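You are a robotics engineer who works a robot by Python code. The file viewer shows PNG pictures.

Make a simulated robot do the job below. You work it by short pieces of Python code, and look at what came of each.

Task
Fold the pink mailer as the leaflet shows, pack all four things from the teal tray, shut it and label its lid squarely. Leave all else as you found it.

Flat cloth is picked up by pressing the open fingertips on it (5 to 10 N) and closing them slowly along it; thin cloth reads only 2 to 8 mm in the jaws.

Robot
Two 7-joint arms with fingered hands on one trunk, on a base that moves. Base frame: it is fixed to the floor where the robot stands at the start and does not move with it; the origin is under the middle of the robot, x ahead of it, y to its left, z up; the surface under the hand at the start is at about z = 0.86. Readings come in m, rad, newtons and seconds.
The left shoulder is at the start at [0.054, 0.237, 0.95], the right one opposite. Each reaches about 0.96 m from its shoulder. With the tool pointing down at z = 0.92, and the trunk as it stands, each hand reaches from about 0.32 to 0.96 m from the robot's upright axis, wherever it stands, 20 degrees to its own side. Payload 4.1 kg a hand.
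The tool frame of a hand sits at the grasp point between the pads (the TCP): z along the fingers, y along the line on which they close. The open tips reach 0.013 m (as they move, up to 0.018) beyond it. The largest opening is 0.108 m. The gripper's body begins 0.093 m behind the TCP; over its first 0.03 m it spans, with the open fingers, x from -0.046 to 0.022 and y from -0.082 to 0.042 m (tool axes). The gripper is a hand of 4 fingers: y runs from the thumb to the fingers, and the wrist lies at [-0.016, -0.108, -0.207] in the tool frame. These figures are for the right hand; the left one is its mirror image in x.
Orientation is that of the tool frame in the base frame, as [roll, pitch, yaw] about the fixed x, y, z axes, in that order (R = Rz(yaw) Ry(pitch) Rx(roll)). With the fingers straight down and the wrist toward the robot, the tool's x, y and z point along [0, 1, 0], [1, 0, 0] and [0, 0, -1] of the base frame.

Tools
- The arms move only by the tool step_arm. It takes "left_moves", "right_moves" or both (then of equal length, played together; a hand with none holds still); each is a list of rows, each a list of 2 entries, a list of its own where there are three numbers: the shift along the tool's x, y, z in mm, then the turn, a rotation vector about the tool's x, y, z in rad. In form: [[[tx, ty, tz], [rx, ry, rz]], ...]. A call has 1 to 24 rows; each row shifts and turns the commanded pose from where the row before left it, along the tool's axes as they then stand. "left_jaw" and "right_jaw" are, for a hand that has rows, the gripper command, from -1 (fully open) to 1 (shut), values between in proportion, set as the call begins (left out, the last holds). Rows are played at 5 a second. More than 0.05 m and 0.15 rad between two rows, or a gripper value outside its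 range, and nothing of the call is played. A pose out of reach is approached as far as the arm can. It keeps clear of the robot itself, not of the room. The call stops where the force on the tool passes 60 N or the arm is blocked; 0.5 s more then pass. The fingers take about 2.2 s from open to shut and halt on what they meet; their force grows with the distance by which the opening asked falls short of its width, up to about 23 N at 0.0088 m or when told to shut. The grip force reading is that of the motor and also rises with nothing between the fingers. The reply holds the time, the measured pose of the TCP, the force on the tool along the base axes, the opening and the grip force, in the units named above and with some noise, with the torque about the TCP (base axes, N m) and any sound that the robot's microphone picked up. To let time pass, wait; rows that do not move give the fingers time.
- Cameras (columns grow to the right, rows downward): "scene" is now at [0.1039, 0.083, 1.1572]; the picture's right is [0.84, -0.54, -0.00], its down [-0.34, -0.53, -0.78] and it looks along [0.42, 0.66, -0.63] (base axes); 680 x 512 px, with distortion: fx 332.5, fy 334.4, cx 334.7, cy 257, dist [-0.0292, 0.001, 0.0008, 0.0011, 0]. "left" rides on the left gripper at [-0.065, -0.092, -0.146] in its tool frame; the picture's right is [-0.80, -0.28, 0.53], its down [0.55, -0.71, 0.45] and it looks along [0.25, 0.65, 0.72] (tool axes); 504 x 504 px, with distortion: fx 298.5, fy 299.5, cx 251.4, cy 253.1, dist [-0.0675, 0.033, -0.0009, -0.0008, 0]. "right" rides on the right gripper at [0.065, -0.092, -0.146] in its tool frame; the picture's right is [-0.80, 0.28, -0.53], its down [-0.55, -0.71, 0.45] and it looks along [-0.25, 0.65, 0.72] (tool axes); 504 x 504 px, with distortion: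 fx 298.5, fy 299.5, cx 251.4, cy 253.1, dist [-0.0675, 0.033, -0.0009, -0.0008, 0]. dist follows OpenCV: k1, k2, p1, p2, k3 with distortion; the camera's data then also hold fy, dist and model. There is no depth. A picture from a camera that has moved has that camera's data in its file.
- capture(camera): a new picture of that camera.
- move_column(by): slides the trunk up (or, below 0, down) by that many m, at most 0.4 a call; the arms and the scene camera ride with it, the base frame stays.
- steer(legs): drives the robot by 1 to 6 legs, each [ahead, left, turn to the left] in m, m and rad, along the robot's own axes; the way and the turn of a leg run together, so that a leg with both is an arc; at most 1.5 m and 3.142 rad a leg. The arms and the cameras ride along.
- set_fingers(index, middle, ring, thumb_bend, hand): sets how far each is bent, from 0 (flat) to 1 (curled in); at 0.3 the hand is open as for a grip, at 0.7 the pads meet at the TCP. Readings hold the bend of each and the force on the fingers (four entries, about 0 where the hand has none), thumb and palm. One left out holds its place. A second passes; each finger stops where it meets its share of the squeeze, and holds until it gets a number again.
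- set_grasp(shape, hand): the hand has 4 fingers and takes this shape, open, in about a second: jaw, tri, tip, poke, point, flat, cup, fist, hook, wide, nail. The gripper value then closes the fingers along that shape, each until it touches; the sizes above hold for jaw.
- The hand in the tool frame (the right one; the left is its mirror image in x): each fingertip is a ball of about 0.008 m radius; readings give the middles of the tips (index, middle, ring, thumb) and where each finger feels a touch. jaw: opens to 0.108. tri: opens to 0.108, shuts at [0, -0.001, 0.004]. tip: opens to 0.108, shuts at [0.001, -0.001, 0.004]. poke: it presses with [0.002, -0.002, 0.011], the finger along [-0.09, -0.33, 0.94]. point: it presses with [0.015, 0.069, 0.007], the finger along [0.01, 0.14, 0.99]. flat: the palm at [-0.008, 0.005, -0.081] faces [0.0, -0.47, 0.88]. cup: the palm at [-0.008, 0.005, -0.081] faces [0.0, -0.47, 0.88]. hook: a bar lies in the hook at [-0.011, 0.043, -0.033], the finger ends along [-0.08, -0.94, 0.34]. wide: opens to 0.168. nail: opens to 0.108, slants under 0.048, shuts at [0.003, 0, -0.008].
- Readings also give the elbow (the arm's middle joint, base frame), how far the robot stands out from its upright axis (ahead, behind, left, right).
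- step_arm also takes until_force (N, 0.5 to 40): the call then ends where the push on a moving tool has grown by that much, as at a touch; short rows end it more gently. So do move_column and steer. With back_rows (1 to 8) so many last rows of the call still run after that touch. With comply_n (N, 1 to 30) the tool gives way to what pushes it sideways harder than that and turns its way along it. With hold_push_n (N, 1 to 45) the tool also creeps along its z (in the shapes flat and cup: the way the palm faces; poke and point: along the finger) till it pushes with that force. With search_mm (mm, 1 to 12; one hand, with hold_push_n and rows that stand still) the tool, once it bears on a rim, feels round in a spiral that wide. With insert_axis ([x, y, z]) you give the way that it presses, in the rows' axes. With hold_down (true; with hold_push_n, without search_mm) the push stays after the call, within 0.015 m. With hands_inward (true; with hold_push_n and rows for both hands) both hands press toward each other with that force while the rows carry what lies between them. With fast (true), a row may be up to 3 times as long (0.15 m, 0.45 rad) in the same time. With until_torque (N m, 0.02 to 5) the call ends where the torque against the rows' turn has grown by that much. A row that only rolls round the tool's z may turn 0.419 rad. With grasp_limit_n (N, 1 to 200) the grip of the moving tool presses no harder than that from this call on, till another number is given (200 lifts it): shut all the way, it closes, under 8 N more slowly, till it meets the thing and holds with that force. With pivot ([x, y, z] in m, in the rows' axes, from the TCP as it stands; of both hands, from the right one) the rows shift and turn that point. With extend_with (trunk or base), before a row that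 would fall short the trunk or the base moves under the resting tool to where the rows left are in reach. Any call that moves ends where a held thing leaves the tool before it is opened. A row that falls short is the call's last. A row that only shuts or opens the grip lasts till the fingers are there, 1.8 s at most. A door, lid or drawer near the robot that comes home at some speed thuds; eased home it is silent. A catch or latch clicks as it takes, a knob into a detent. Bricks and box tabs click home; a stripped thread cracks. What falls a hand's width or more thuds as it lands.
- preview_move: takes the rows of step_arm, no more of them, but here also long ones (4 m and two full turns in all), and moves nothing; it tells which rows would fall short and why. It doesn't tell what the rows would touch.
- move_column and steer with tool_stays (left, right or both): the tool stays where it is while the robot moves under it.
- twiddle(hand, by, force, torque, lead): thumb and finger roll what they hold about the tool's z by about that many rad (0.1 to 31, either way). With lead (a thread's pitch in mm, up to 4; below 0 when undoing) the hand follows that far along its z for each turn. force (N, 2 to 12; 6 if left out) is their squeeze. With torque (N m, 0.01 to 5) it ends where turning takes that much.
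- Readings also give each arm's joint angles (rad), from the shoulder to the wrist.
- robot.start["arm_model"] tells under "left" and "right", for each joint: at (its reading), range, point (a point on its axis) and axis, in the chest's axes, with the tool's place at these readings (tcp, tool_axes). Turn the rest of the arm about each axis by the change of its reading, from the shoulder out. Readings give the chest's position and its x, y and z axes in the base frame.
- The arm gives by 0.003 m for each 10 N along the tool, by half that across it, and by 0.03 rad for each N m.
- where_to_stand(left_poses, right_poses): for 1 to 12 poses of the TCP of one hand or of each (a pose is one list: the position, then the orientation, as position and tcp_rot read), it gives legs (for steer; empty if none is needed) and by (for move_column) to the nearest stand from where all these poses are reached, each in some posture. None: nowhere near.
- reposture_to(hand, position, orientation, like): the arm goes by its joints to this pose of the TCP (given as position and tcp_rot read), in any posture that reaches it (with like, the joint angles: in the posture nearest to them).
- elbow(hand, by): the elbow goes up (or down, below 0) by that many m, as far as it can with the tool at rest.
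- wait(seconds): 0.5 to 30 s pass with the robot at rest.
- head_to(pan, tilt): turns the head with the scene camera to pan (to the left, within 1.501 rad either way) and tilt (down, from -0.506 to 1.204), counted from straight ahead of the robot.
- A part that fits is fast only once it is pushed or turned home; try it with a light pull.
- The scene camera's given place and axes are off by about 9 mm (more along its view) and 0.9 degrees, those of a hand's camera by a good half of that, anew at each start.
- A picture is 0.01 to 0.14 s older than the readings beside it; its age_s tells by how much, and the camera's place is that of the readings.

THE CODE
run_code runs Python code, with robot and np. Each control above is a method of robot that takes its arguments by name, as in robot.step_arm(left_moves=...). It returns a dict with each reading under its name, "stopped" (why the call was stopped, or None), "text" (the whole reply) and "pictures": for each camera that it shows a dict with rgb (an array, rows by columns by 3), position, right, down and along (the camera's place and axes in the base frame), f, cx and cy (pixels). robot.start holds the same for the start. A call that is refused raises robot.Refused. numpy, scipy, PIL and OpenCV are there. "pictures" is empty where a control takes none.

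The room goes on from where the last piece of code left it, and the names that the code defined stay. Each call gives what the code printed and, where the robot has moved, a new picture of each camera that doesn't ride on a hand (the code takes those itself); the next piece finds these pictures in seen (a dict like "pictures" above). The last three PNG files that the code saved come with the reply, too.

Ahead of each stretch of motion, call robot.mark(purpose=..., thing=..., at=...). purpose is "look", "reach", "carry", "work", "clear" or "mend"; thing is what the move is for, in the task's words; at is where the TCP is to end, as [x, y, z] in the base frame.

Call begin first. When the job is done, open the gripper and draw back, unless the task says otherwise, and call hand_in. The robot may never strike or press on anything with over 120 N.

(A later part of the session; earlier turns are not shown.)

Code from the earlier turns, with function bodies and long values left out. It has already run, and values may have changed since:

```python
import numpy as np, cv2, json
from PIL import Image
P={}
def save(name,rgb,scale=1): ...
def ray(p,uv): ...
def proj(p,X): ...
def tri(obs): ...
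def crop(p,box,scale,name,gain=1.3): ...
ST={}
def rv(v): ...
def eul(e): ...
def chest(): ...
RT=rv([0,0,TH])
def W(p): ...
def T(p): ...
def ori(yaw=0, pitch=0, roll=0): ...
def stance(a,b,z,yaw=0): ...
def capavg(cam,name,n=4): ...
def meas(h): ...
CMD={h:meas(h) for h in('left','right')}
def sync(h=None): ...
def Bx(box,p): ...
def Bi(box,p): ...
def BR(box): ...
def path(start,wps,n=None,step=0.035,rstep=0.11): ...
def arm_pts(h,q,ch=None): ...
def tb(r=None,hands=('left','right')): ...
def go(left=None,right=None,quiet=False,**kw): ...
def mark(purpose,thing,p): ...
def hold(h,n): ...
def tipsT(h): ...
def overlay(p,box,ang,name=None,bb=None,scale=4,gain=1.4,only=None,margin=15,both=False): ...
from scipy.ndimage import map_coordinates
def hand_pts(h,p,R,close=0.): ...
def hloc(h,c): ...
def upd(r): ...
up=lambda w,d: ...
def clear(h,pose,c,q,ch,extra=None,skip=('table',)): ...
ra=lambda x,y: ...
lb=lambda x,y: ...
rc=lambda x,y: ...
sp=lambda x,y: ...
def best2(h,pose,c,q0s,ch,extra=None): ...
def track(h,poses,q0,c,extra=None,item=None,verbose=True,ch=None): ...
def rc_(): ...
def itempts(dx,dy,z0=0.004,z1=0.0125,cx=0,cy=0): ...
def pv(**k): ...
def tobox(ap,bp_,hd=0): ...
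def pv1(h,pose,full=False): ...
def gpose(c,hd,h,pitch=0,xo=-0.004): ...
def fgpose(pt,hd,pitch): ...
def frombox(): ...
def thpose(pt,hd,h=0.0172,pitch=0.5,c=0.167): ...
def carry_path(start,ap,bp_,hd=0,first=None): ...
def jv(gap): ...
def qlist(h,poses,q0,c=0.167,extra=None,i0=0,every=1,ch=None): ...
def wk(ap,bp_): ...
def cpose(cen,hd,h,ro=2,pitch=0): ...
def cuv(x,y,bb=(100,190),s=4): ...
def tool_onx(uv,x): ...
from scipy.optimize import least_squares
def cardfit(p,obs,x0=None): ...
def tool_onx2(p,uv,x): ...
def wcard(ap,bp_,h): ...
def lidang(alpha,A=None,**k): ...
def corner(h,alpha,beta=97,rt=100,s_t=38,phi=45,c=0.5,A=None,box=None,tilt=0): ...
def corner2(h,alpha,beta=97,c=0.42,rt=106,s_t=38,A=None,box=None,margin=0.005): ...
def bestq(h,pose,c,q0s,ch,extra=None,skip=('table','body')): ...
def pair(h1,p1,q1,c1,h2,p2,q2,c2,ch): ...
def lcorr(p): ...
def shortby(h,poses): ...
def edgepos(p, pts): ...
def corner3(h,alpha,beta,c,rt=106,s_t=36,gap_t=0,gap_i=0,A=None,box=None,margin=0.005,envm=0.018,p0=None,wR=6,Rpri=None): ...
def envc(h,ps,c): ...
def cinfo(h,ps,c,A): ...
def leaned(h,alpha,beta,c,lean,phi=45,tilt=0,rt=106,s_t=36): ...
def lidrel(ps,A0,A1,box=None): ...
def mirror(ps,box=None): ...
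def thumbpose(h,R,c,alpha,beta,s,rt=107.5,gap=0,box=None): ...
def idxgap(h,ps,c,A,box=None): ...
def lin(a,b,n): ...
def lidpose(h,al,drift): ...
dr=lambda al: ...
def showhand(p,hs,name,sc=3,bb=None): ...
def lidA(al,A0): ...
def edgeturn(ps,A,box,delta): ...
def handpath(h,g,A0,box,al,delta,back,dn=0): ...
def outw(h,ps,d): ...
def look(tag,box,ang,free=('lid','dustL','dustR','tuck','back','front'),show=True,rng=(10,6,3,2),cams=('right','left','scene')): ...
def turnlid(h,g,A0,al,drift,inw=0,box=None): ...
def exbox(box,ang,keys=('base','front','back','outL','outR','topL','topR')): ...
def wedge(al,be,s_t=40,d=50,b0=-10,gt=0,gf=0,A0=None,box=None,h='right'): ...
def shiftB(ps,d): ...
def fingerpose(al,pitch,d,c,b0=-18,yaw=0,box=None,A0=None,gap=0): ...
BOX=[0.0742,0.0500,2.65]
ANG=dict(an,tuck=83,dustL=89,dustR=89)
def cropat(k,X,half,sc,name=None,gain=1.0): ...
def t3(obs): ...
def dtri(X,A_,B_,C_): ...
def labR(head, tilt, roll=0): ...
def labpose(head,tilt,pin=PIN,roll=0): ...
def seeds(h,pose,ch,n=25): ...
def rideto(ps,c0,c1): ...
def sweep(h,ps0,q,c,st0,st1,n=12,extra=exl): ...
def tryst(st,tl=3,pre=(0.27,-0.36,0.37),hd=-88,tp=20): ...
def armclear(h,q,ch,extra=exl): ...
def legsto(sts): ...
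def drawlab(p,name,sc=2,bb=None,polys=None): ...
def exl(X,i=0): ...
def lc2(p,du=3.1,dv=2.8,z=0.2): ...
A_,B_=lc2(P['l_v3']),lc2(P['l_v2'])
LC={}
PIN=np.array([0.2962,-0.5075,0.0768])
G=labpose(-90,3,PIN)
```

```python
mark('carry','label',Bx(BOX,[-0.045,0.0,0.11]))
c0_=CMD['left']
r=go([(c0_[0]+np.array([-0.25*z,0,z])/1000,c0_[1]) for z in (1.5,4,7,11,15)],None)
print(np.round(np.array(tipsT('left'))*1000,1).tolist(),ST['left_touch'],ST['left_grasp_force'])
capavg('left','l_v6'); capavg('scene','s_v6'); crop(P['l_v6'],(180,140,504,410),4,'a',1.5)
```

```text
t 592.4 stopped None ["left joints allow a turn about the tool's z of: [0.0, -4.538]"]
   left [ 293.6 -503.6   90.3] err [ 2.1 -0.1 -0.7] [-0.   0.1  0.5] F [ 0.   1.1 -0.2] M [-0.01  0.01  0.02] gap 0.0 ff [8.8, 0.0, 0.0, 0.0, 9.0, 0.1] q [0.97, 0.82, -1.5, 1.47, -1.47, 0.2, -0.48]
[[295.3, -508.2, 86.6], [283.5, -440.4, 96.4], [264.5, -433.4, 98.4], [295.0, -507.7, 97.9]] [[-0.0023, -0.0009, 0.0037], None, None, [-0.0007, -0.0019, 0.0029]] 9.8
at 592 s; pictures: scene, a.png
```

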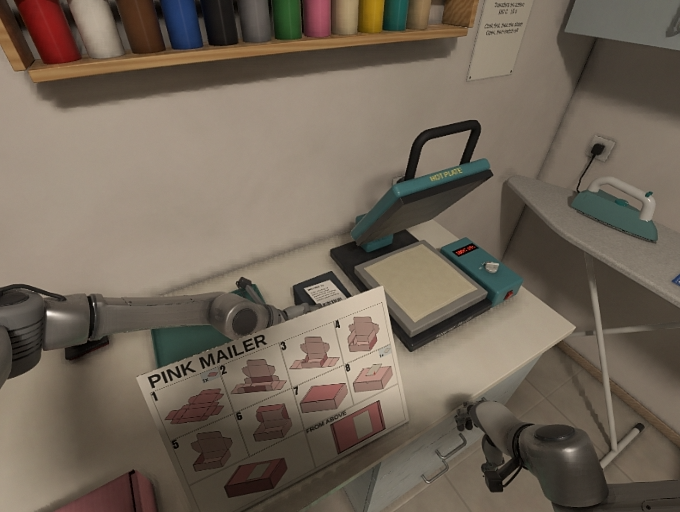

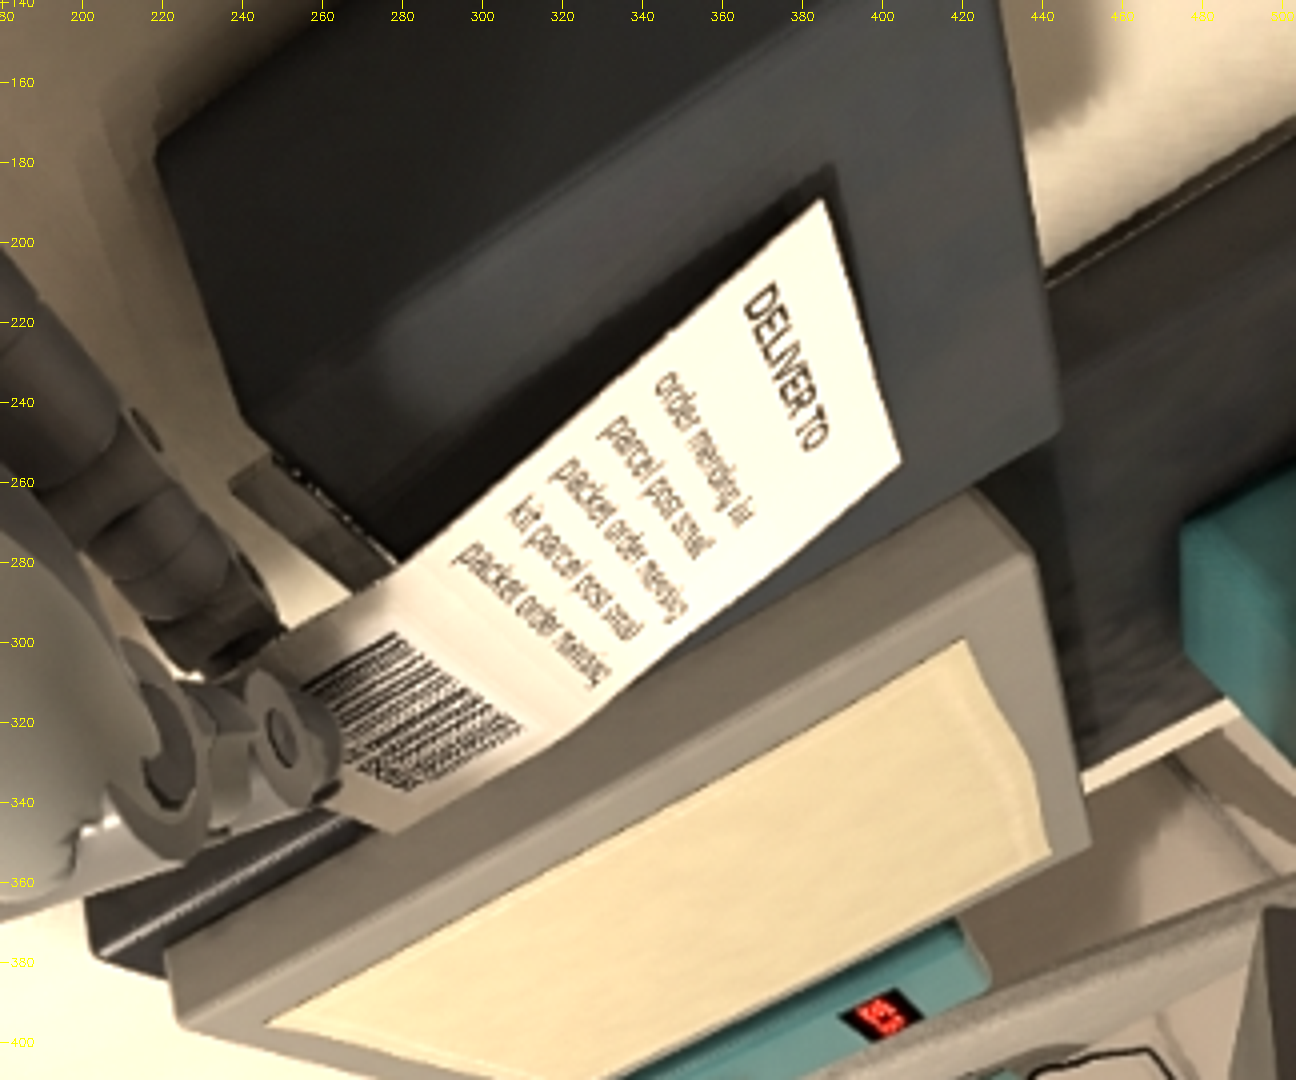

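```python
Ltr2=(np.array([0.27,-0.37,0.375]),labR(-88,15))
p3=path(CMD['left'],[(np.array([0.292,-0.475,0.17]),labR(-90,6)),Ltr2],step=0.025)
Q3=track('left',p3,ST['left_joint angles'],0.95,exl)
SL=(-0.279,-0.206,1.35,-29.8); SM=(-0.50,-0.206,1.35,-29.8); SP=(-0.50,-0.11,1.35,0)
print(sweep('left',Ltr2,Q3[-1],0.95,SL,SM),'||',sweep('left',rideto(Ltr2,stance(*SL),stance(*SM)),Q3[-1],0.95,SM,SP))
print(np.round(rideto(Ltr2,stance(*SL),stance(*SP))[0],3))
if pv(left=p3):
    r=go(p3,None); print(ST['left_touch'],ST['left_grasp_force']); print(armclear('left',np.array(ST['left_joint angles']),chest(),exl))
    capavg('left','l_v7'); capavg('scene','s_v7'); crop(P['l_v7'],(180,140,504,410),4,'a',1.3); crop(P['s_v7'],(180,150,360,300),6,'b',1.3)
```

```text
n 14 margin 0.45@13 q [ 1.43  1.41 -1.41  2.06 -1.36  0.73 -0.11] elbow [0.24 0.13 0.58] 
     table 53@0 ring | shirt 54@13 elbow | leaflet 47@2 wrist | disp -0@0 index | tray 53@0 index | gusset 58@0 ring
shirt 51@0.1 elbow | leaflet 67@0.3 ring || 
[0.058 0.021 0.375]
every row is in reach
t 595.7 stopped None ["left joints allow a turn about the tool's z of: [1.396, -3.316]"]
   left [ 270.4 -369.   374.5] err [ 0.4  1.  -0.5] [ 0.  -0.3  0.4] F [-0.3 -0.2  0.5] M [ 0.01 -0.04  0.02] gap 0.0 ff [9.0, 0.1, 0.1, 0.0, 9.1, 0.0] q [1.5, 1.41, -1.48, 2.07, -1.36, 0.7, -0.1]
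[[-0.0022, -0.0013, 0.0044], None, None, [-0.0012, -0.0014, 0.0022]] 10.5
{'shirt': (56, 'elbow')}
at 596 s; pictures: scene, a.png, b.png
```

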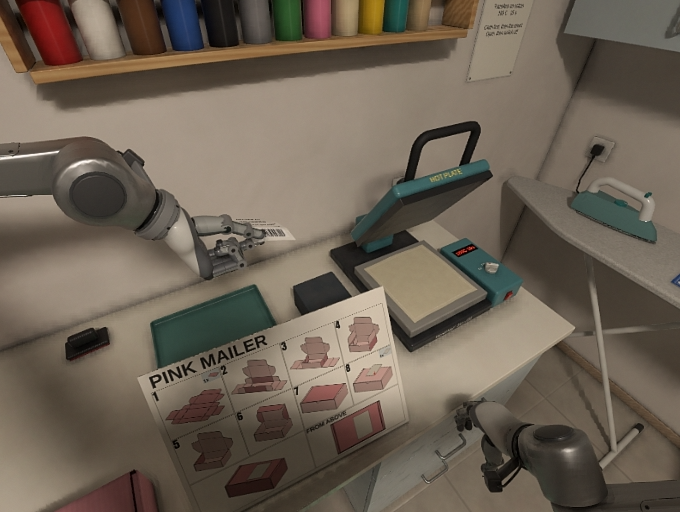

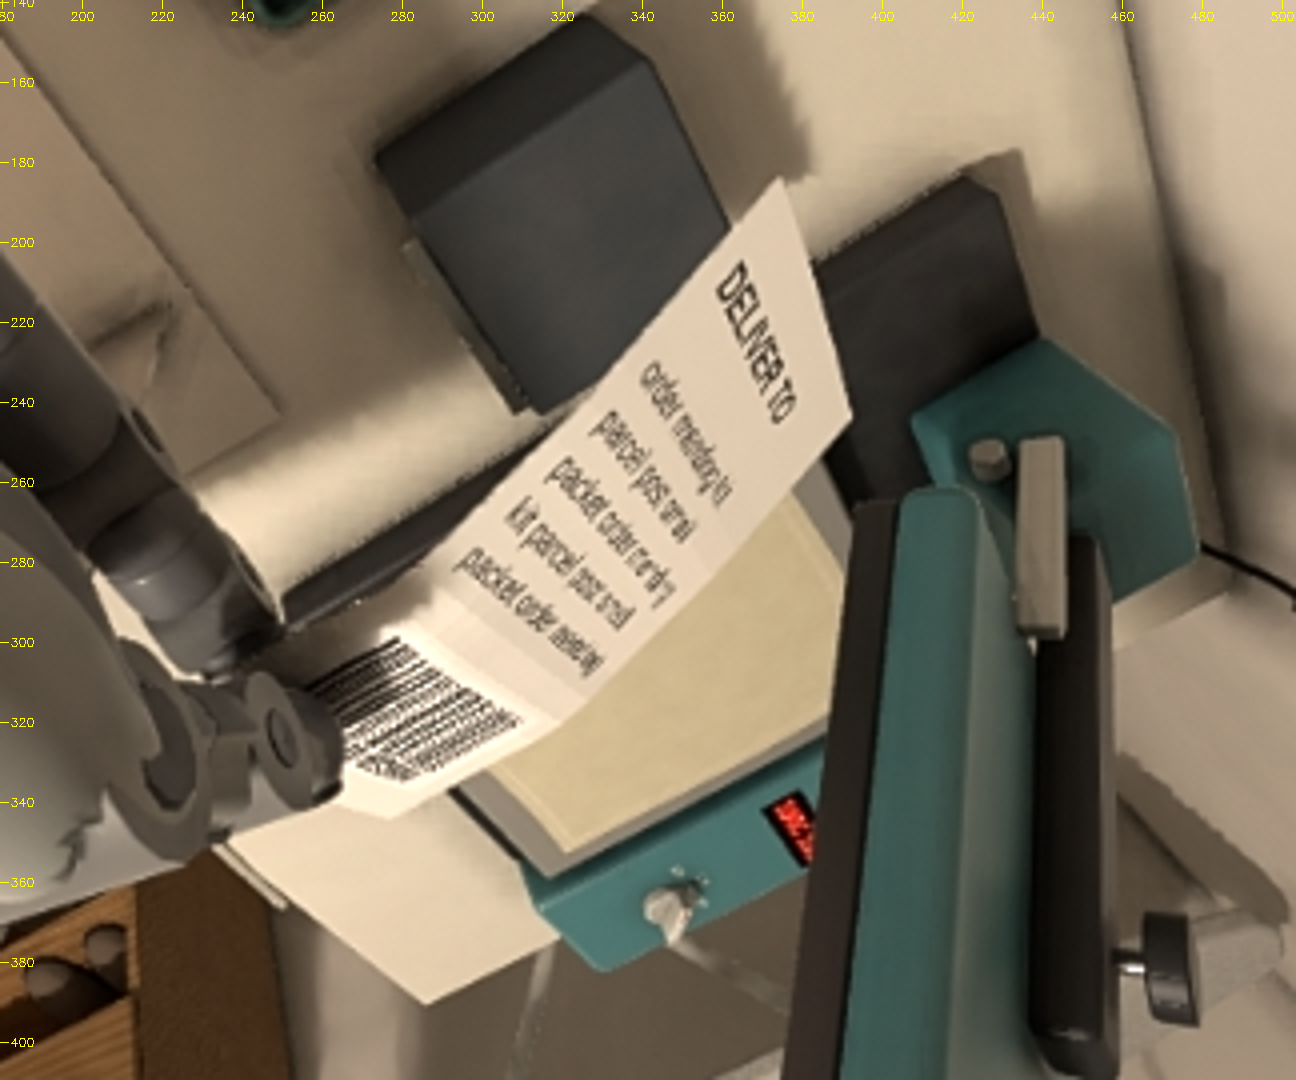

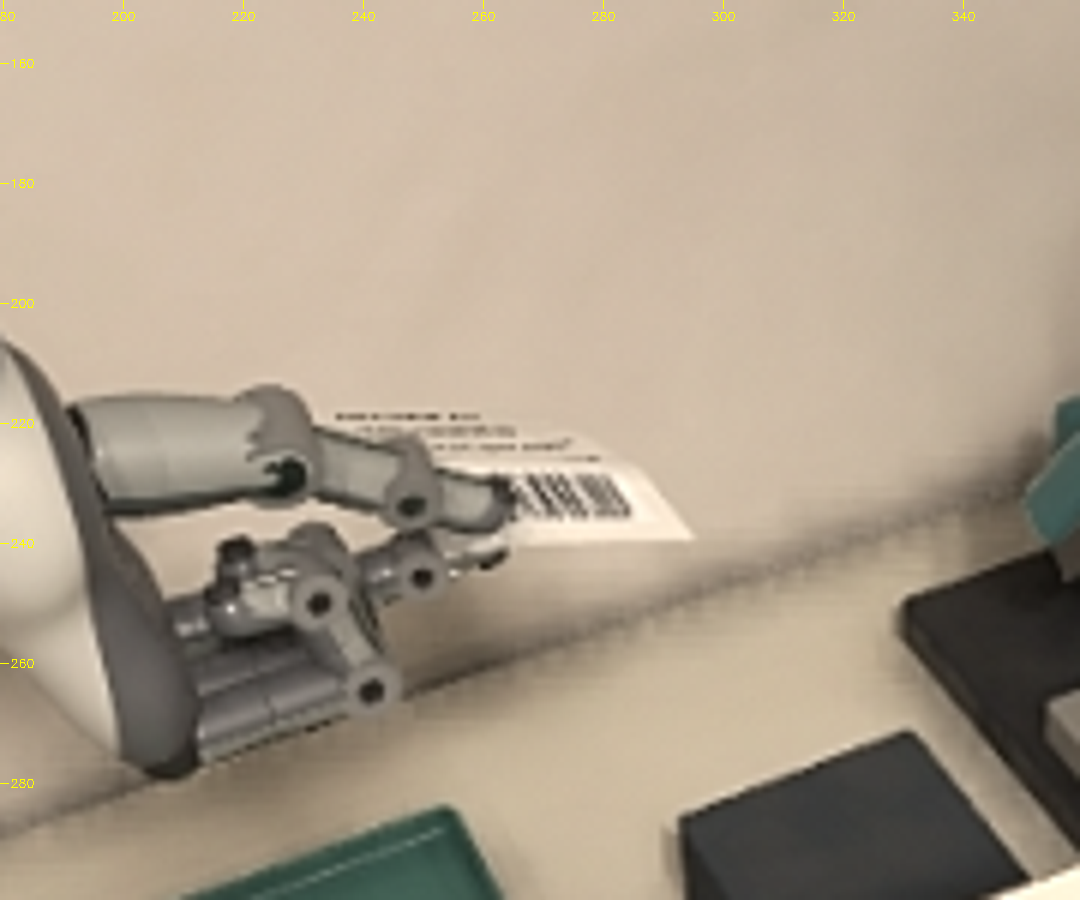

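```python
p=P['s_m0']
# "FROM ABOVE" picture: box corners and label corners (from the enlarged crop, scale 5, origin 410,115)
def c2u(pts): return (np.array(pts,float)+.5)/5-.5+[410,115]
ub=c2u([(709,660),(984,674),(953,844),(681,829)]); ul=c2u([(821,688),(909,691),(888,820),(800,815)])
nb=ray(p,ub)@np.array([p['right'],p['down'],p['along']]).T; nl=ray(p,ul)@np.array([p['right'],p['down'],p['along']]).T
Hh=cv2.getPerspectiveTransform((nb[:,:2]/nb[:,2:]).astype(np.float32),np.array([(75.5,117.5),(75.5,-117.5),(-75.5,-117.5),(-75.5,117.5)],np.float32))
L4=cv2.perspectiveTransform((nl[:,:2]/nl[:,2:])[None].astype(np.float32),Hh)[0]; print(np.round(L4,1),L4.mean(0))
cP=stance(*SP); Lq=rideto(CMD['left'],chest(),cP); Rq=rideto(CMD['right'],chest(),cP); print(np.round(Lq[0],3),np.round(Rq[0],3))
CT=(0.99,1.0,1.0,0.99)
for roll in(-25,-35,-42):
    R=BR(BOX)@labR(-90,0,roll); PLc=(Bx(BOX,[-0.0265,0.004,0.118])-R@np.array([-0.0015,-0.0015,0.004]),R)
    print(roll); Q3=track('left',path(Lq,[up(PLc,0.06),PLc]),ST['left_joint angles'],0.99,exl,ch=cP)
    for hd,pt in((30,0),(50,5)):
        PRs=(Bx(BOX,[0.04,-0.03,0.087]),ori(hd,pt))
        Q4=track('right',path(Rq,[(np.array([-0.04,-0.12,0.15]),ori(hd*.7,pt)),up(PRs,0.09),PRs]),ST['right_joint angles'],0.9,exl,ch=cP); print('    ',pair('left',PLc,Q3[-1],1,'right',PRs,Q4[-1],1,cP))
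```

```text
[[ 56.   18.4]
 [ 57.3 -56.7]
 [-57.3 -58.3]
 [-57.2  17.6]] [ -0.3174076 -19.770512 ]
[0.059 0.021 0.376] [-0.118 -0.378  0.012]
-25
  n 9 margin 0.48@0 q [ 0.79  1.04 -1.36  1.36 -0.6   1.05 -1.47] elbow [-0.2   0.41  0.37] 
     shirt 6@6 cam | mailer -3@8 index
  n 19 margin 0.02@5 q [ 1.13  0.32 -1.48  1.59  0.52 -1.07  1.24] elbow [-0.06 -0.37  0.34] 
     mailer -3@18 index
     (40, 'thumb', 'thumb')
  n 19 margin 0.03@5 q [ 1.15  0.4  -1.53  1.61  0.57 -0.74  0.96] elbow [-0.06 -0.4   0.35] 
     mailer -3@18 thumb
     (50, 'thumb', 'thumb')
-35
  n 10 margin 0.48@0 q [ 0.82  1.   -1.41  1.29 -0.55  1.18 -1.37] elbow [-0.18  0.4   0.36] 
     shirt 4@6 cam | mailer -1@9 index
  n 19 margin 0.02@5 q [ 1.13  0.32 -1.48  1.59  0.52 -1.07  1.24] elbow [-0.06 -0.37  0.34] 
     mailer -3@18 index
     (40, 'thumb', 'thumb')
  n 19 margin 0.03@5 q [ 1.15  0.4  -1.53  1.61  0.57 -0.74  0.96] elbow [-0.06 -0.4   0.35] 
     mailer -3@18 thumb
     (50, 'thumb', 'thumb')
-42
  n 11 margin 0.48@0 q [ 0.84  0.97 -1.43  1.23 -0.51  1.27 -1.3 ] elbow [-0.17  0.39  0.36] 
     shirt 2@8 wrist | mailer 1@10 index
  n 19 margin 0.02@5 q [ 1.13  0.32 -1.48  1.59  0.52 -1.07  1.24] elbow [-0.06 -0.37  0.34] 
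     mailer -3@18 index
     (39, 'thumb', 'thumb')
  n 19 margin 0.03@5 q [ 1.15  0.4  -1.53  1.61  0.57 -0.74  0.96] elbow [-0.06 -0.4   0.35] 
     mailer -3@18 thumb
     (49, 'thumb', 'thumb')
at 596 s; pictures: none, as the robot has not moved
```

```python
SM=(-0.51,-0.206,1.35,-29.8); SP=(-0.53,-0.10,1.35,0)
qL=np.array(ST['left_joint angles']); qR=np.array(ST['right_joint angles'])
print(sweep('left',CMD['left'],qL,0.95,SL,SM),'||',sweep('left',rideto(CMD['left'],stance(*SL),stance(*SM)),qL,0.95,SM,SP))
print(sweep('right',CMD['right'],qR,0.4,SL,SM),'||',sweep('right',rideto(CMD['right'],stance(*SL),stance(*SM)),qR,0.4,SM,SP))
lg=legsto([(SM[0],SM[1],SM[3]),(SP[0],SP[1],SP[3])]); print(lg)
mark('carry','label',Bx(BOX,[-0.025,0.003,0.122]))
r=robot.steer(legs=lg); upd(r); sync(); tb(r); print(np.round(T(ST['chest position']),3),np.degrees(ST['robot x, y, heading'][2]-np.arctan2(RT[1,0],RT[0,0])),ST['left_touch'])
for c in('left','scene'): capavg(c,c[0]+'_v8')
overlay(P['l_v8'],BOX,ANG,'l',scale=2,bb=(0,0,504,504)); overlay(P['s_v8'],BOX,ANG,'s',scale=5,bb=(160,170,360,400))
```

```text
shirt 55@0.1 elbow | leaflet 67@0.3 ring || 
table 43@0.0 index | press 27@0.0 middle || 
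[[-0.2019, -0.1144, -0.0001], [-0.0471, 0.0984, 0.5201]]
t 599.6 stopped None []
   left [ 30.6  30.2 374.5] err [0. 0. 0.] [0. 0. 0.] F [-0.2 -0.2  0. ] M [ 0.    0.01 -0.02] gap 0.0 ff [8.9, 0.0, 0.1, 0.0, 8.9, 0.1] q [1.49, 1.41, -1.48, 2.07, -1.35, 0.7, -0.11]
   right [-154.1 -369.6   11. ] err [0. 0. 0.] [0. 0. 0.] F [-0.8  0.7  0.7] M [-0.01 -0.01  0.02] gap 0.0633 ff [0.0, 0.0, 0.0, 0.0, 0.0, 0.1] q [0.52, 1.27, -1.65, 2.3, -0.2, -1.0, 1.69]
[-0.532 -0.095  0.489] -0.5140826825941281 [[-0.0014, -0.0017, 0.0036], None, None, [-0.0012, -0.002, 0.0025]]
at 600 s; pictures: scene, l.png, s.png
```

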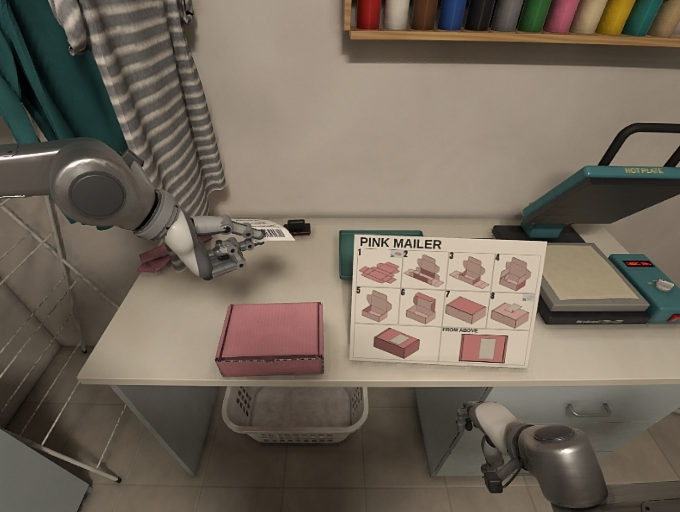

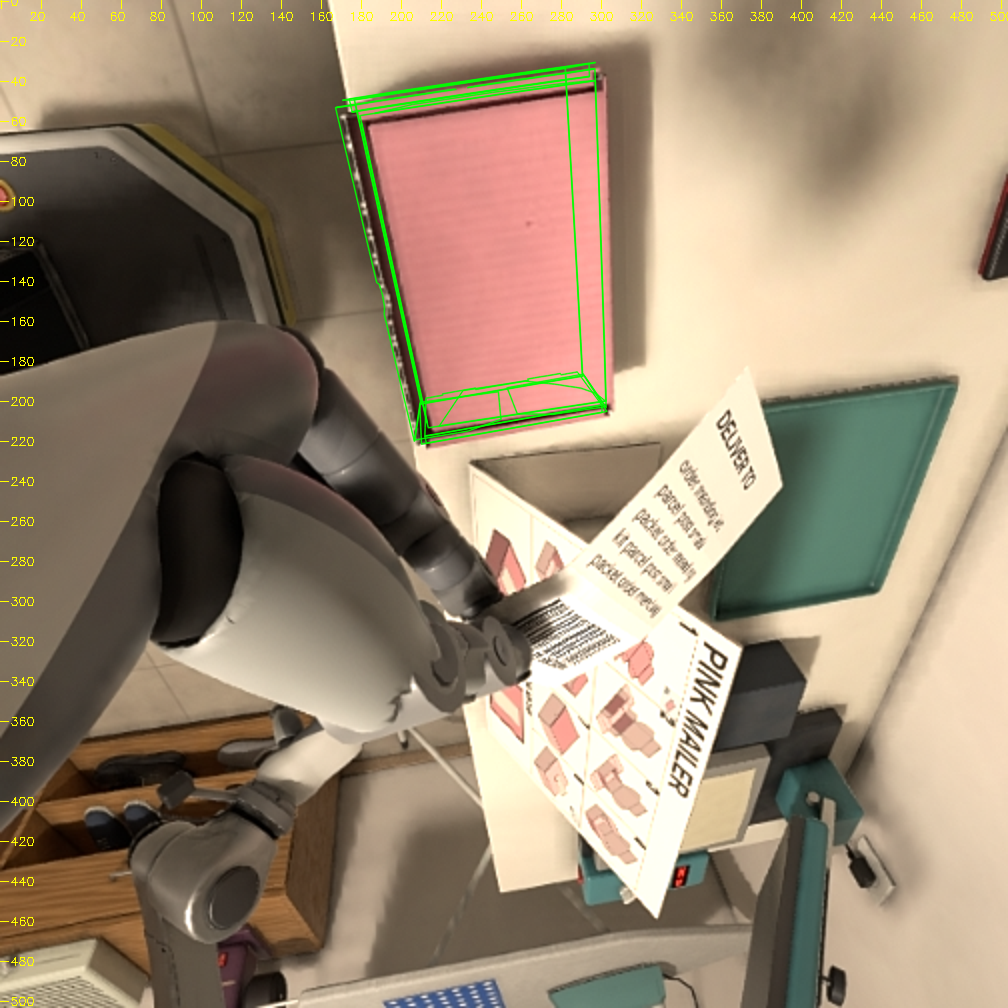

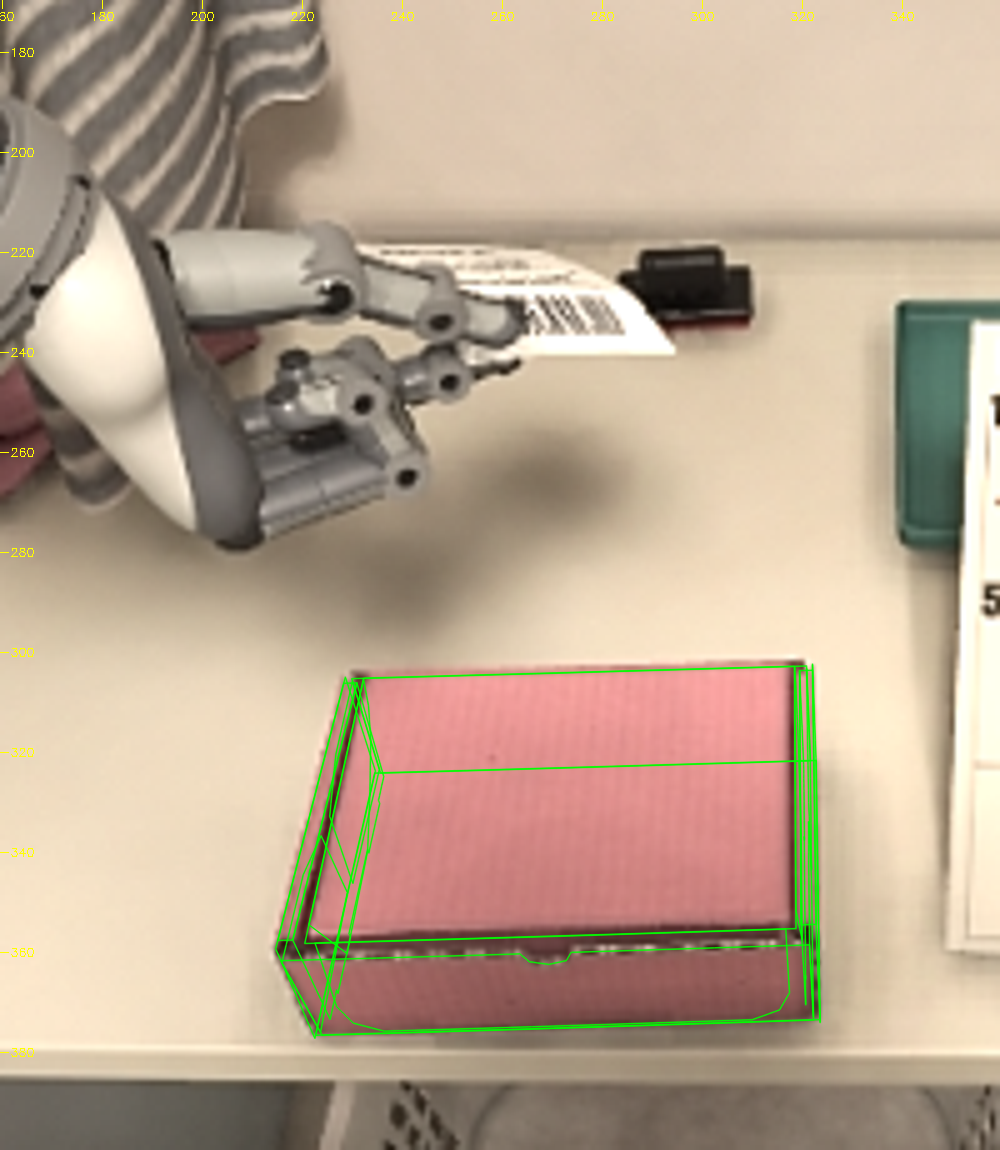

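```python
LL,LW=0.1155,0.076
def labchain(p0,R,th1,th2):
    # p0: middle of the front end; R columns: along (front to back), left, up; th: droop of the 2nd and 3rd part
    pts=[p0]; Rs=[R,R@rv([0,th1,0]),R@rv([0,th1+th2,0])]
    for Rk in Rs: pts.append(pts[-1]+Rk[:,0]*LL/3)
    pts=np.array(pts); return pts+R[:,1]*LW/2,pts-R[:,1]*LW/2
RLT=np.c_[[-1,0,0],[0,0,-1],[0,-1,0]].astype(float)   # label axes in the left tool frame (nominal)
def labtool(x):
    R=RLT@rv(np.radians(x[3:6])); pin=np.array([-0.0015,-0.0018,0.0035])
    return pin+R@np.array([-x[0],-LW*500+x[1],x[2]])/1000,R,np.radians(x[6]),np.radians(x[7])
def labworld(x,ps):
    p0,R,t1,t2=labtool(x); return labchain(ps[0]+ps[1]@p0,ps[1]@R,t1,t2)
def poseof(p,h='left'): s=p['ST']; return T(s[h+'_position']),RT.T@eul(s[h+'_tcp_rot'])
def edgesamples(Lf,Rt,n=8):
    segs=[(Lf[i],Lf[i+1]) for i in range(3)]+[(Rt[i+1],Rt[i]) for i in range(3)]+[(Lf[3],Rt[3])]*1+[(Rt[0],Lf[0])]
    X=[];D=[]
    for k,(a,b) in enumerate(segs):
        m=n if k<6 else 2*n
        for t in (np.arange(m)+.5)/m: X.append(a+(b-a)*t); D.append((b-a)/np.linalg.norm(b-a))
    return np.array(X),np.array(D)
def edgefit(pics,model,x0,prior,rng=(5,3,2),thr=10,masks=None,verbose=True):
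    x=np.array(x0,float); G_=[cv2.GaussianBlur(p['rgb'].astype(np.float32),(0,0),0.7) for p in pics]
    for r_ in rng:
        data=[]
        for j,(p,g) in enumerate(zip(pics,G_)):
            X,D=edgesamples(*model(x,p)); u=proj(p,W(X)); t=proj(p,W(X+D*0.002))-u; n=np.c_[t[:,1],-t[:,0]]; n/=np.linalg.norm(n,axis=1)[:,None]
            s=np.arange(-r_-1,r_+1.01,0.1); Q=u[:,None]+n[:,None]*s[None,:,None]
            v=np.stack([map_coordinates(g[...,c],[Q[...,1],Q[...,0]],order=3,prefilter=True) for c in range(3)],-1)
            gr=np.linalg.norm(v[:,12:]-v[:,:-12],axis=2); k=gr.argmax(1); I=np.arange(len(k)); ok=(gr[I,k]>thr)&(k>0)&(k<gr.shape[1]-1)
            if masks and masks[j]: ok&=masks[j](u)
            data.append((p,ok,(u+n*s[k+6][:,None])[ok],n[ok]))
        def res(x): return np.concatenate([((proj(p,W(edgesamples(*model(x,p))[0][ok]))-q)*n).sum(1) for p,ok,q,n in data]+[(x-x0)/prior])
        so=least_squares(res,x,loss='cauchy',f_scale=max(0.4,r_/5)); x=so.x
    if verbose: print(np.round(x,2).tolist(),[int(d[1].sum()) for d in data],'med',round(float(np.median(np.abs(so.fun))),2))
    return x
def ptfit(obs,x0,prior):
    def res(x):
        o=[]
        for p,d in obs:
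            Lf,Rt=labworld(x,poseof(p)); 
            for k,uv in d.items(): o+=list(proj(p,W((Lf if k[0]=='L' else Rt)[int(k[1])][None]))[0]-uv)
        return np.r_[o,(x-x0)/prior]
    so=least_squares(res,np.array(x0,float)); print(np.round(so.x,2).tolist(),np.round(so.fun[:-8],1).tolist()); return so.x
prior=np.array([3,3,0.7,10,10,10,30,30.])
A7=lc2(P['l_v7'])
xa=ptfit([(A7,{'L3':(374.5,183.7),'R3':(392.6,243.5),'R0':(276.5,344),'R1':(320.3,319.2),'L1':(282.3,281.3)})],np.array([12,13,0,0,0,0,15,5.]),prior)
mL=lambda u:u[:,0]>266
xb=edgefit([A7,lc2(P['l_v8'])],lambda x,p:labworld(x,poseof(p)),xa,prior*3,masks=[mL,mL])
def drawchain(p,ch_,name,sc,bb,extra=[]):
    Lf,Rt=ch_; return drawlab(p,name,sc,bb,[[Lf[i],Lf[i+1],Rt[i+1],Rt[i]] for i in range(3)]+extra)
drawchain(A7,labworld(xb,poseof(A7)),'a',5,(200,170,410,360)); drawchain(P['s_v8'],labworld(xb,poseof(P['s_v8'])),'b',10,(205,200,310,270))
```

```text
[8.54, 12.31, -0.3, 3.04, 1.5, -2.8, 10.09, 12.3] [1.3, -1.4, -1.9, 1.6, 1.5, -0.3, 0.4, -0.4, -1.4, 1.0]
[12.62, 11.46, -0.07, 3.25, -0.34, -1.24, 14.55, 4.88] [44, 46] med 0.22
at 600 s; pictures: a.png, b.png
```

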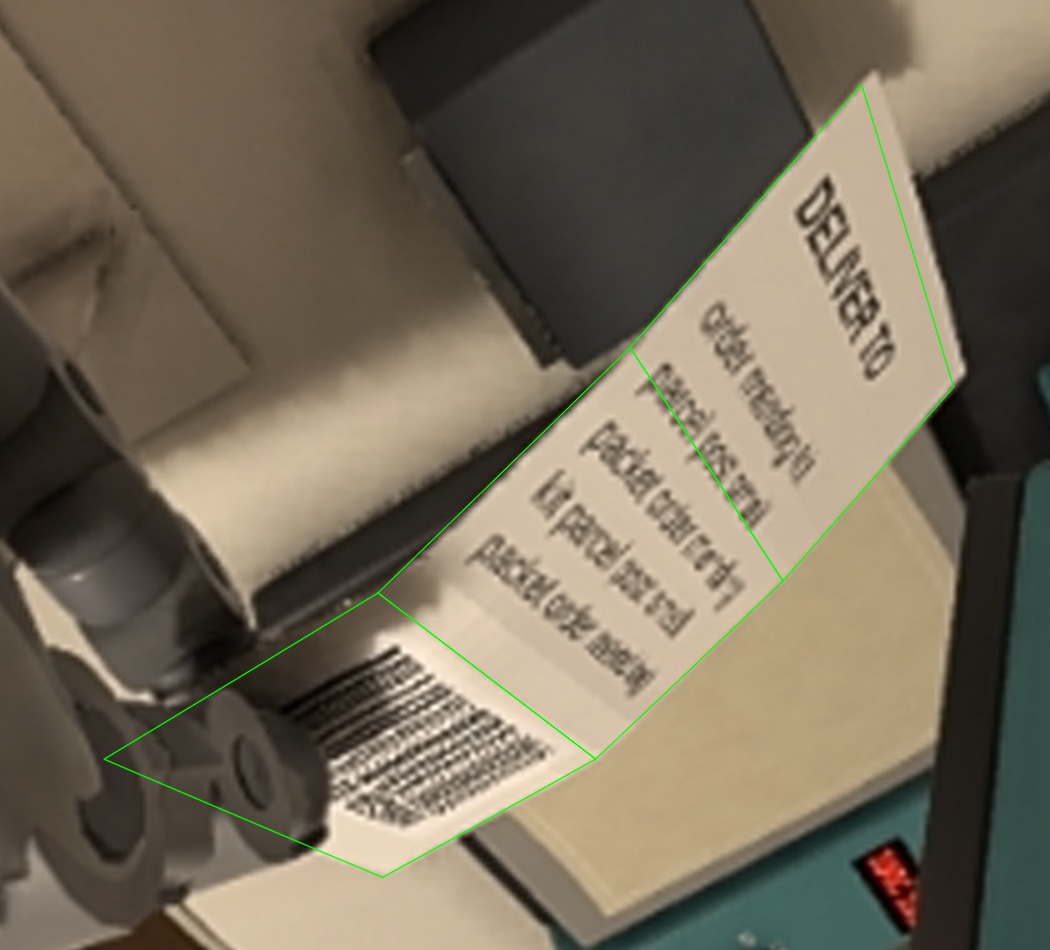

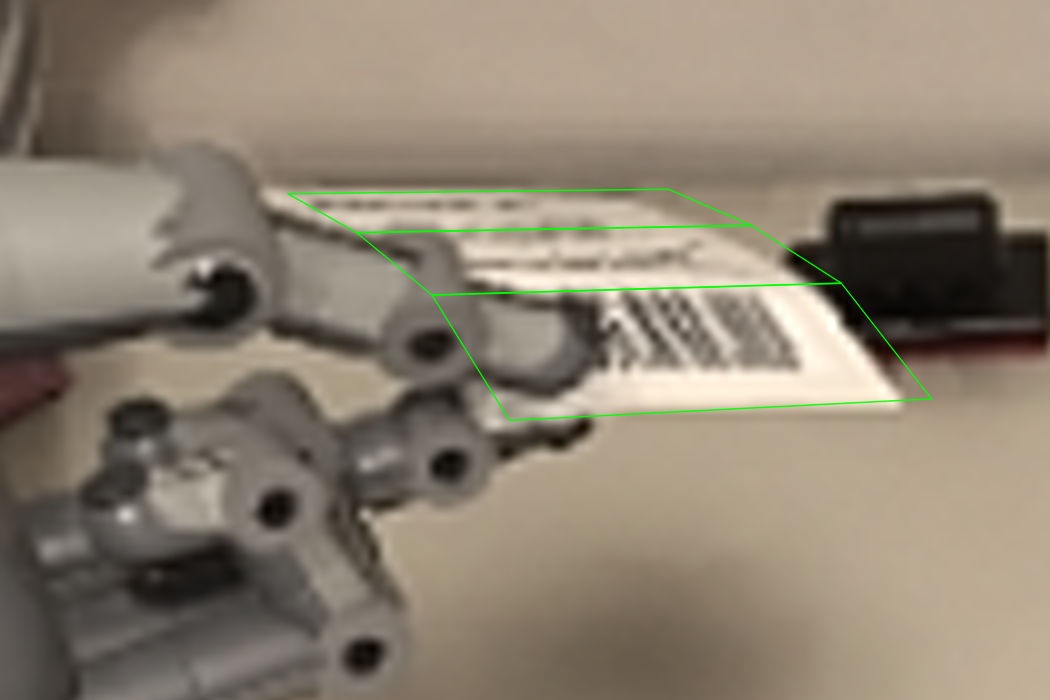

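```python
crop(P['l_v1'],(370,30,504,140),7,'a',1.3); crop(P['s_v1'],(170,90,280,280),5,'b',1.4)
def showarm(p,h,q,ps,c,name,sc=3,bb=None):
    im=cv2.resize(np.clip(p['rgb']*1.3,0,255).astype(np.uint8),None,fx=sc,fy=sc,interpolation=cv2.INTER_CUBIC).copy()
    pts=hand_pts(h,ps[0],ps[1],c)+arm_pts(h,q,chest())
    for X,r_,n in pts:
        Xb=W(X); dd=(Xb-np.array(p['position']))@np.array(p['along']); a=proj(p,Xb[None])[0]
        if dd>0.05 and np.abs(a).max()<2000 and n in('wrist','wrist2','flange','cam','forearm','palm'): cv2.circle(im,(int((a[0]+.5)*sc),int((a[1]+.5)*sc)),int(p['f']*r_/dd*sc),(0,255,0),1)
    if bb: im=im[bb[1]*sc:bb[3]*sc,bb[0]*sc:bb[2]*sc]
    Image.fromarray(im).save(name+'.png')
showarm(P['s_v8'],'left',np.array(ST['left_joint angles']),meas('left'),1,'c',4,(0,100,300,300))
```

```text
at 600 s; pictures: a.png, b.png, c.png
```

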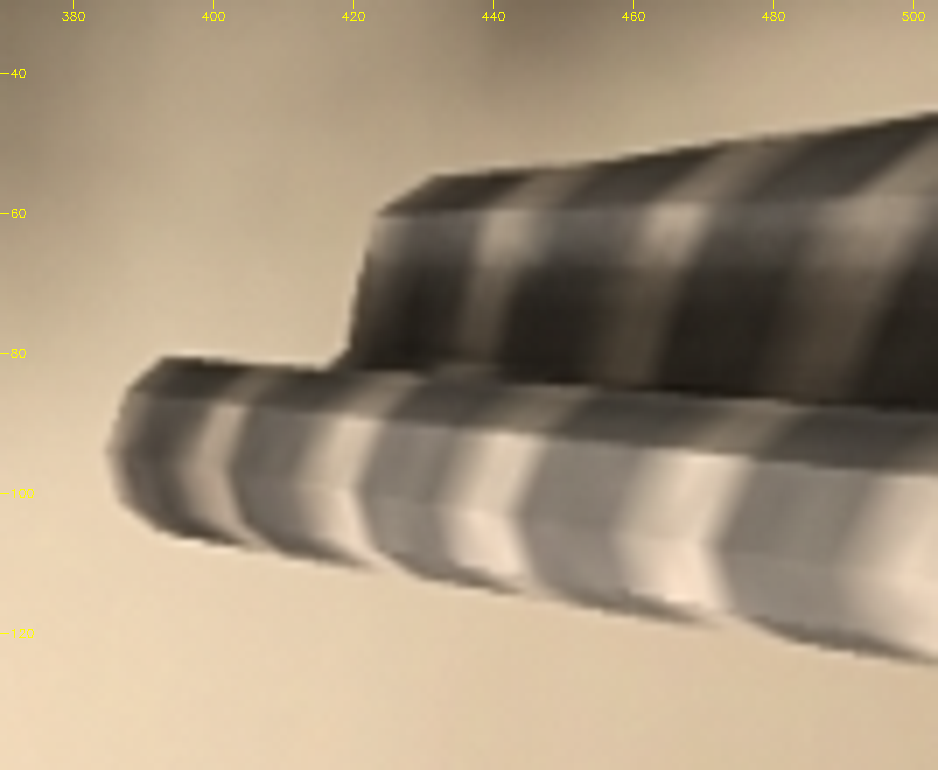

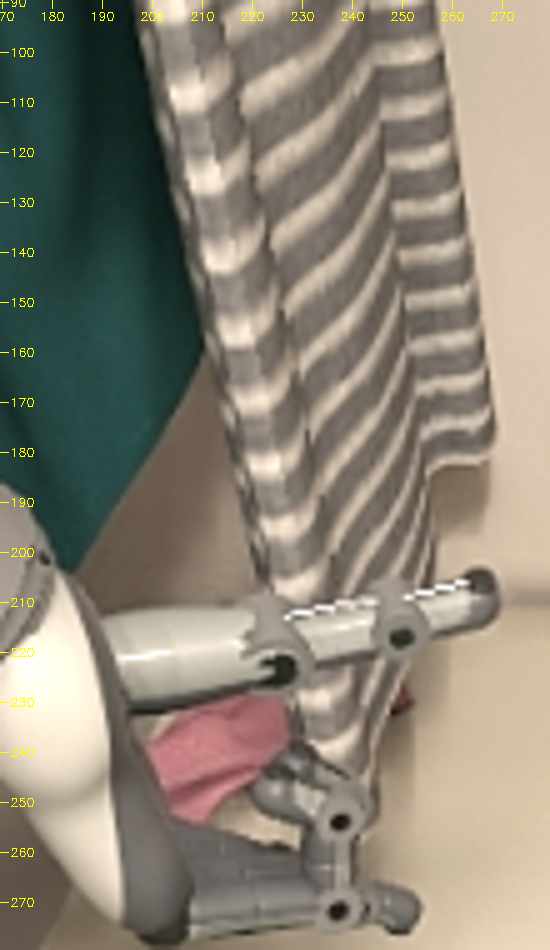

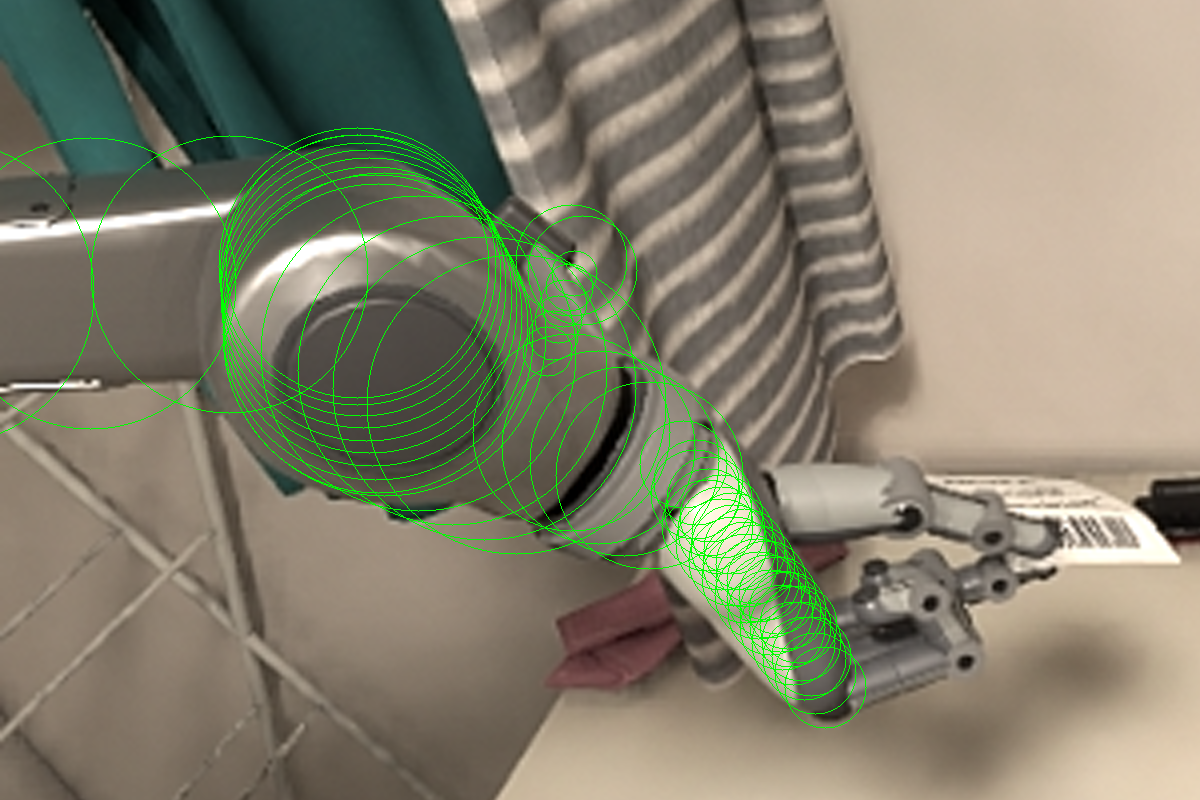

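```python
X,e=tri([(lc2(P['l_v1']),(385.3,94)),(P['s_v8'],(178.5,270.3)),(P['s_m5'],(219.5,168))]); print(np.round(T(X)*1000),e)
p=lc2(P['l_v1']); o=T(np.array(p['position'])); d=ray(p,np.array([(500,109)]))[0]@RT; print(np.round((o+d*(T(X)[1]-o[1])/d[1])*1000))
XL=xb.copy(); LL=0.117
HL=lambda a:0.0757-0.044*(0.076-a)   # top of the lid at a' (it dips toward the front)
def hang(phi,H=None):
    # angles of the three parts below horizontal; H: height of the pinch above the resting tip (None: hanging free)
    l0=LL/3-XL[0]/1000; l=LL/3
    def f(z):
        a2,a3,N=z; c2,c3=np.cos(np.radians([a2,a3]))
        return [(a2-phi)*0.126-(1.5*c2+0.5*c3)+N*(c2+c3),(a3-a2)*0.10-0.5*c3+N*c3,N if H is None else (l0*np.sin(np.radians(phi))+l*np.sin(np.radians([a2,a3])).sum()-H)*100]
    a2,a3,N=least_squares(f,[phi+10,phi+14,0]).x; an_=np.radians([phi,a2,a3]); ls=np.array([l0,l,l])
    return a2,a3,N,ls@np.cos(an_),ls@np.sin(an_)
def laypose(phi,dx,H,tipa=0.057,cb=-0.020,yaw=0,x=None):
    x=XL if x is None else x; p0,Rl,_,_=labtool(x); B=BR(BOX)@rv([0,0,np.radians(yaw)]); Rw=B@rv([0,np.radians(phi),0]); R=Rw@Rl.T
    mid=Bx(BOX,[tipa,cb,HL(tipa)])+B@np.array([-dx,0,H])      # point of the label's middle line abreast of the pinch
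    return mid-Rw[:,0]*x[0]/1000-R@p0,R
def lowest(ps):
    L_,rad,nm=hloc('left',(0.99,1.0,1.0,0.99)); X=Bi(BOX,ps[0]+L_@ps[1].T); m=(np.abs(X[:,1])<0.125)&(X[:,0]>-0.09); z=X[:,2]-rad-np.where(np.abs(X[:,1])>0.1,0.0765,HL(X[:,0]))
    j=np.where(m)[0][z[m].argmin()]; return round(z[j]*1000,1),nm[j]
qL=np.array(ST['left_joint angles'])
for phi,H in((15,None),(20,None),(25,None),(25,0.052),(30,0.048),(35,0.047)):
    a2,a3,N,dx,Hh_=hang(phi,H); ps=laypose(phi,dx,Hh_+(0.01 if H is None else 0))
    Q=track('left',path(CMD['left'],[ps]),qL,0.99,verbose=False); cl=clear('left',ps,0.99,Q[-1],chest())
    print(phi,H,np.round([a2,a3,N,dx*1000,Hh_*1000],1),np.round(Bi(BOX,ps[0])*1000),lowest(ps),'shirt',round(cl['shirt'][0]*1000),cl['shirt'][1])
for phi,H in((25,0.047),(30,0.047),(35,0.047)):
    l0=LL/3-XL[0]/1000; a2=np.arcsin((H-l0*np.sin(np.radians(phi)))/(LL/3)); dx=l0*np.cos(np.radians(phi))+LL/3*(1+np.cos(a2)); ps=laypose(phi,dx,H)
    Q=track('left',path(CMD['left'],[ps]),qL,0.99,verbose=False); cl=clear('left',ps,0.99,Q[-1],chest())
    print('flat',phi,round(np.degrees(a2)),round(dx*1000,1),lowest(ps),'shirt',round(cl['shirt'][0]*1000),cl['shirt'][1])
```

```text
[146. 258. 191.] [array([0.2, 0.4]), array([1.1, 0.3]), array([-1.5, -0.4])]
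[141. 258. 337.]
15 None [28.8 33.   0.  92.4 46.8] [-37.  10. 130.] (np.float64(11.8), np.str_('index')) shirt 15 cam
20 None [33.1 37.1  0.  88.5 53.9] [-34.  10. 137.] (np.float64(19.5), np.str_('index')) shirt 7 cam
25 None [37.4 41.2 -0.  84.2 60.5] [-29.  10. 144.] (np.float64(27.1), np.str_('index')) shirt 1 cam
25 0.052 [31.6 31.5  0.5 90.4 52. ] [-36.  10. 126.] (np.float64(8.8), np.str_('index')) shirt 5 cam
30 0.048 [29.1 24.   1.1 92.6 48. ] [-38.  10. 122.] (np.float64(6.3), np.str_('index')) shirt 9 cam
35 0.047 [28.6 19.8  1.4 92.6 47. ] [-38.  10. 121.] (np.float64(6.9), np.str_('index')) shirt 14 cam
flat 25 67 78.3 (np.float64(3.3), np.str_('index')) shirt 0 cam
flat 30 60 81.3 (np.float64(4.8), np.str_('index')) shirt 5 cam
flat 35 55 83.1 (np.float64(6.5), np.str_('index')) shirt 12 cam
at 600 s; pictures: none, as the robot has not moved
```

```python
def camview(k,h,half=35,sc=7):
    p=P[k]; ps=poseof(p,h); c=np.array([0.065 if h=='right' else -0.065,-0.092,-0.146]); Xc=W(ps[0]+ps[1]@c); u=proj(p,Xc[None])[0]; H_,W_=p['rgb'].shape[:2]
    x0=int(np.clip(u[0]-half,0,W_-2*half)); y0=int(np.clip(u[1]-half,0,H_-2*half)); im=crop(p,(x0,y0,x0+2*half,y0+2*half),sc,None,1.4)
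    f=lambda X:tuple(np.round((proj(p,W(ps[0]+ps[1]@X)[None])[0]-[x0,y0]+.5)*sc).astype(int).tolist())
    for j,col in enumerate(((255,0,0),(0,255,0),(0,128,255))): cv2.line(im,f(c),f(c-np.eye(3)[j]*0.02*(-1 if (j==0 and h=='right') else 1)),col,1)
    return im
ims=[camview('s_m6','right'),camview('s_m8','right'),camview('s_m5','right'),camview('s_m5','left'),camview('s_m3','right'),camview('s_m4','left')]
save('a',np.vstack([np.hstack(ims[:3]),np.hstack(ims[3:])]))
```

```text
at 600 s; pictures: a.png
```

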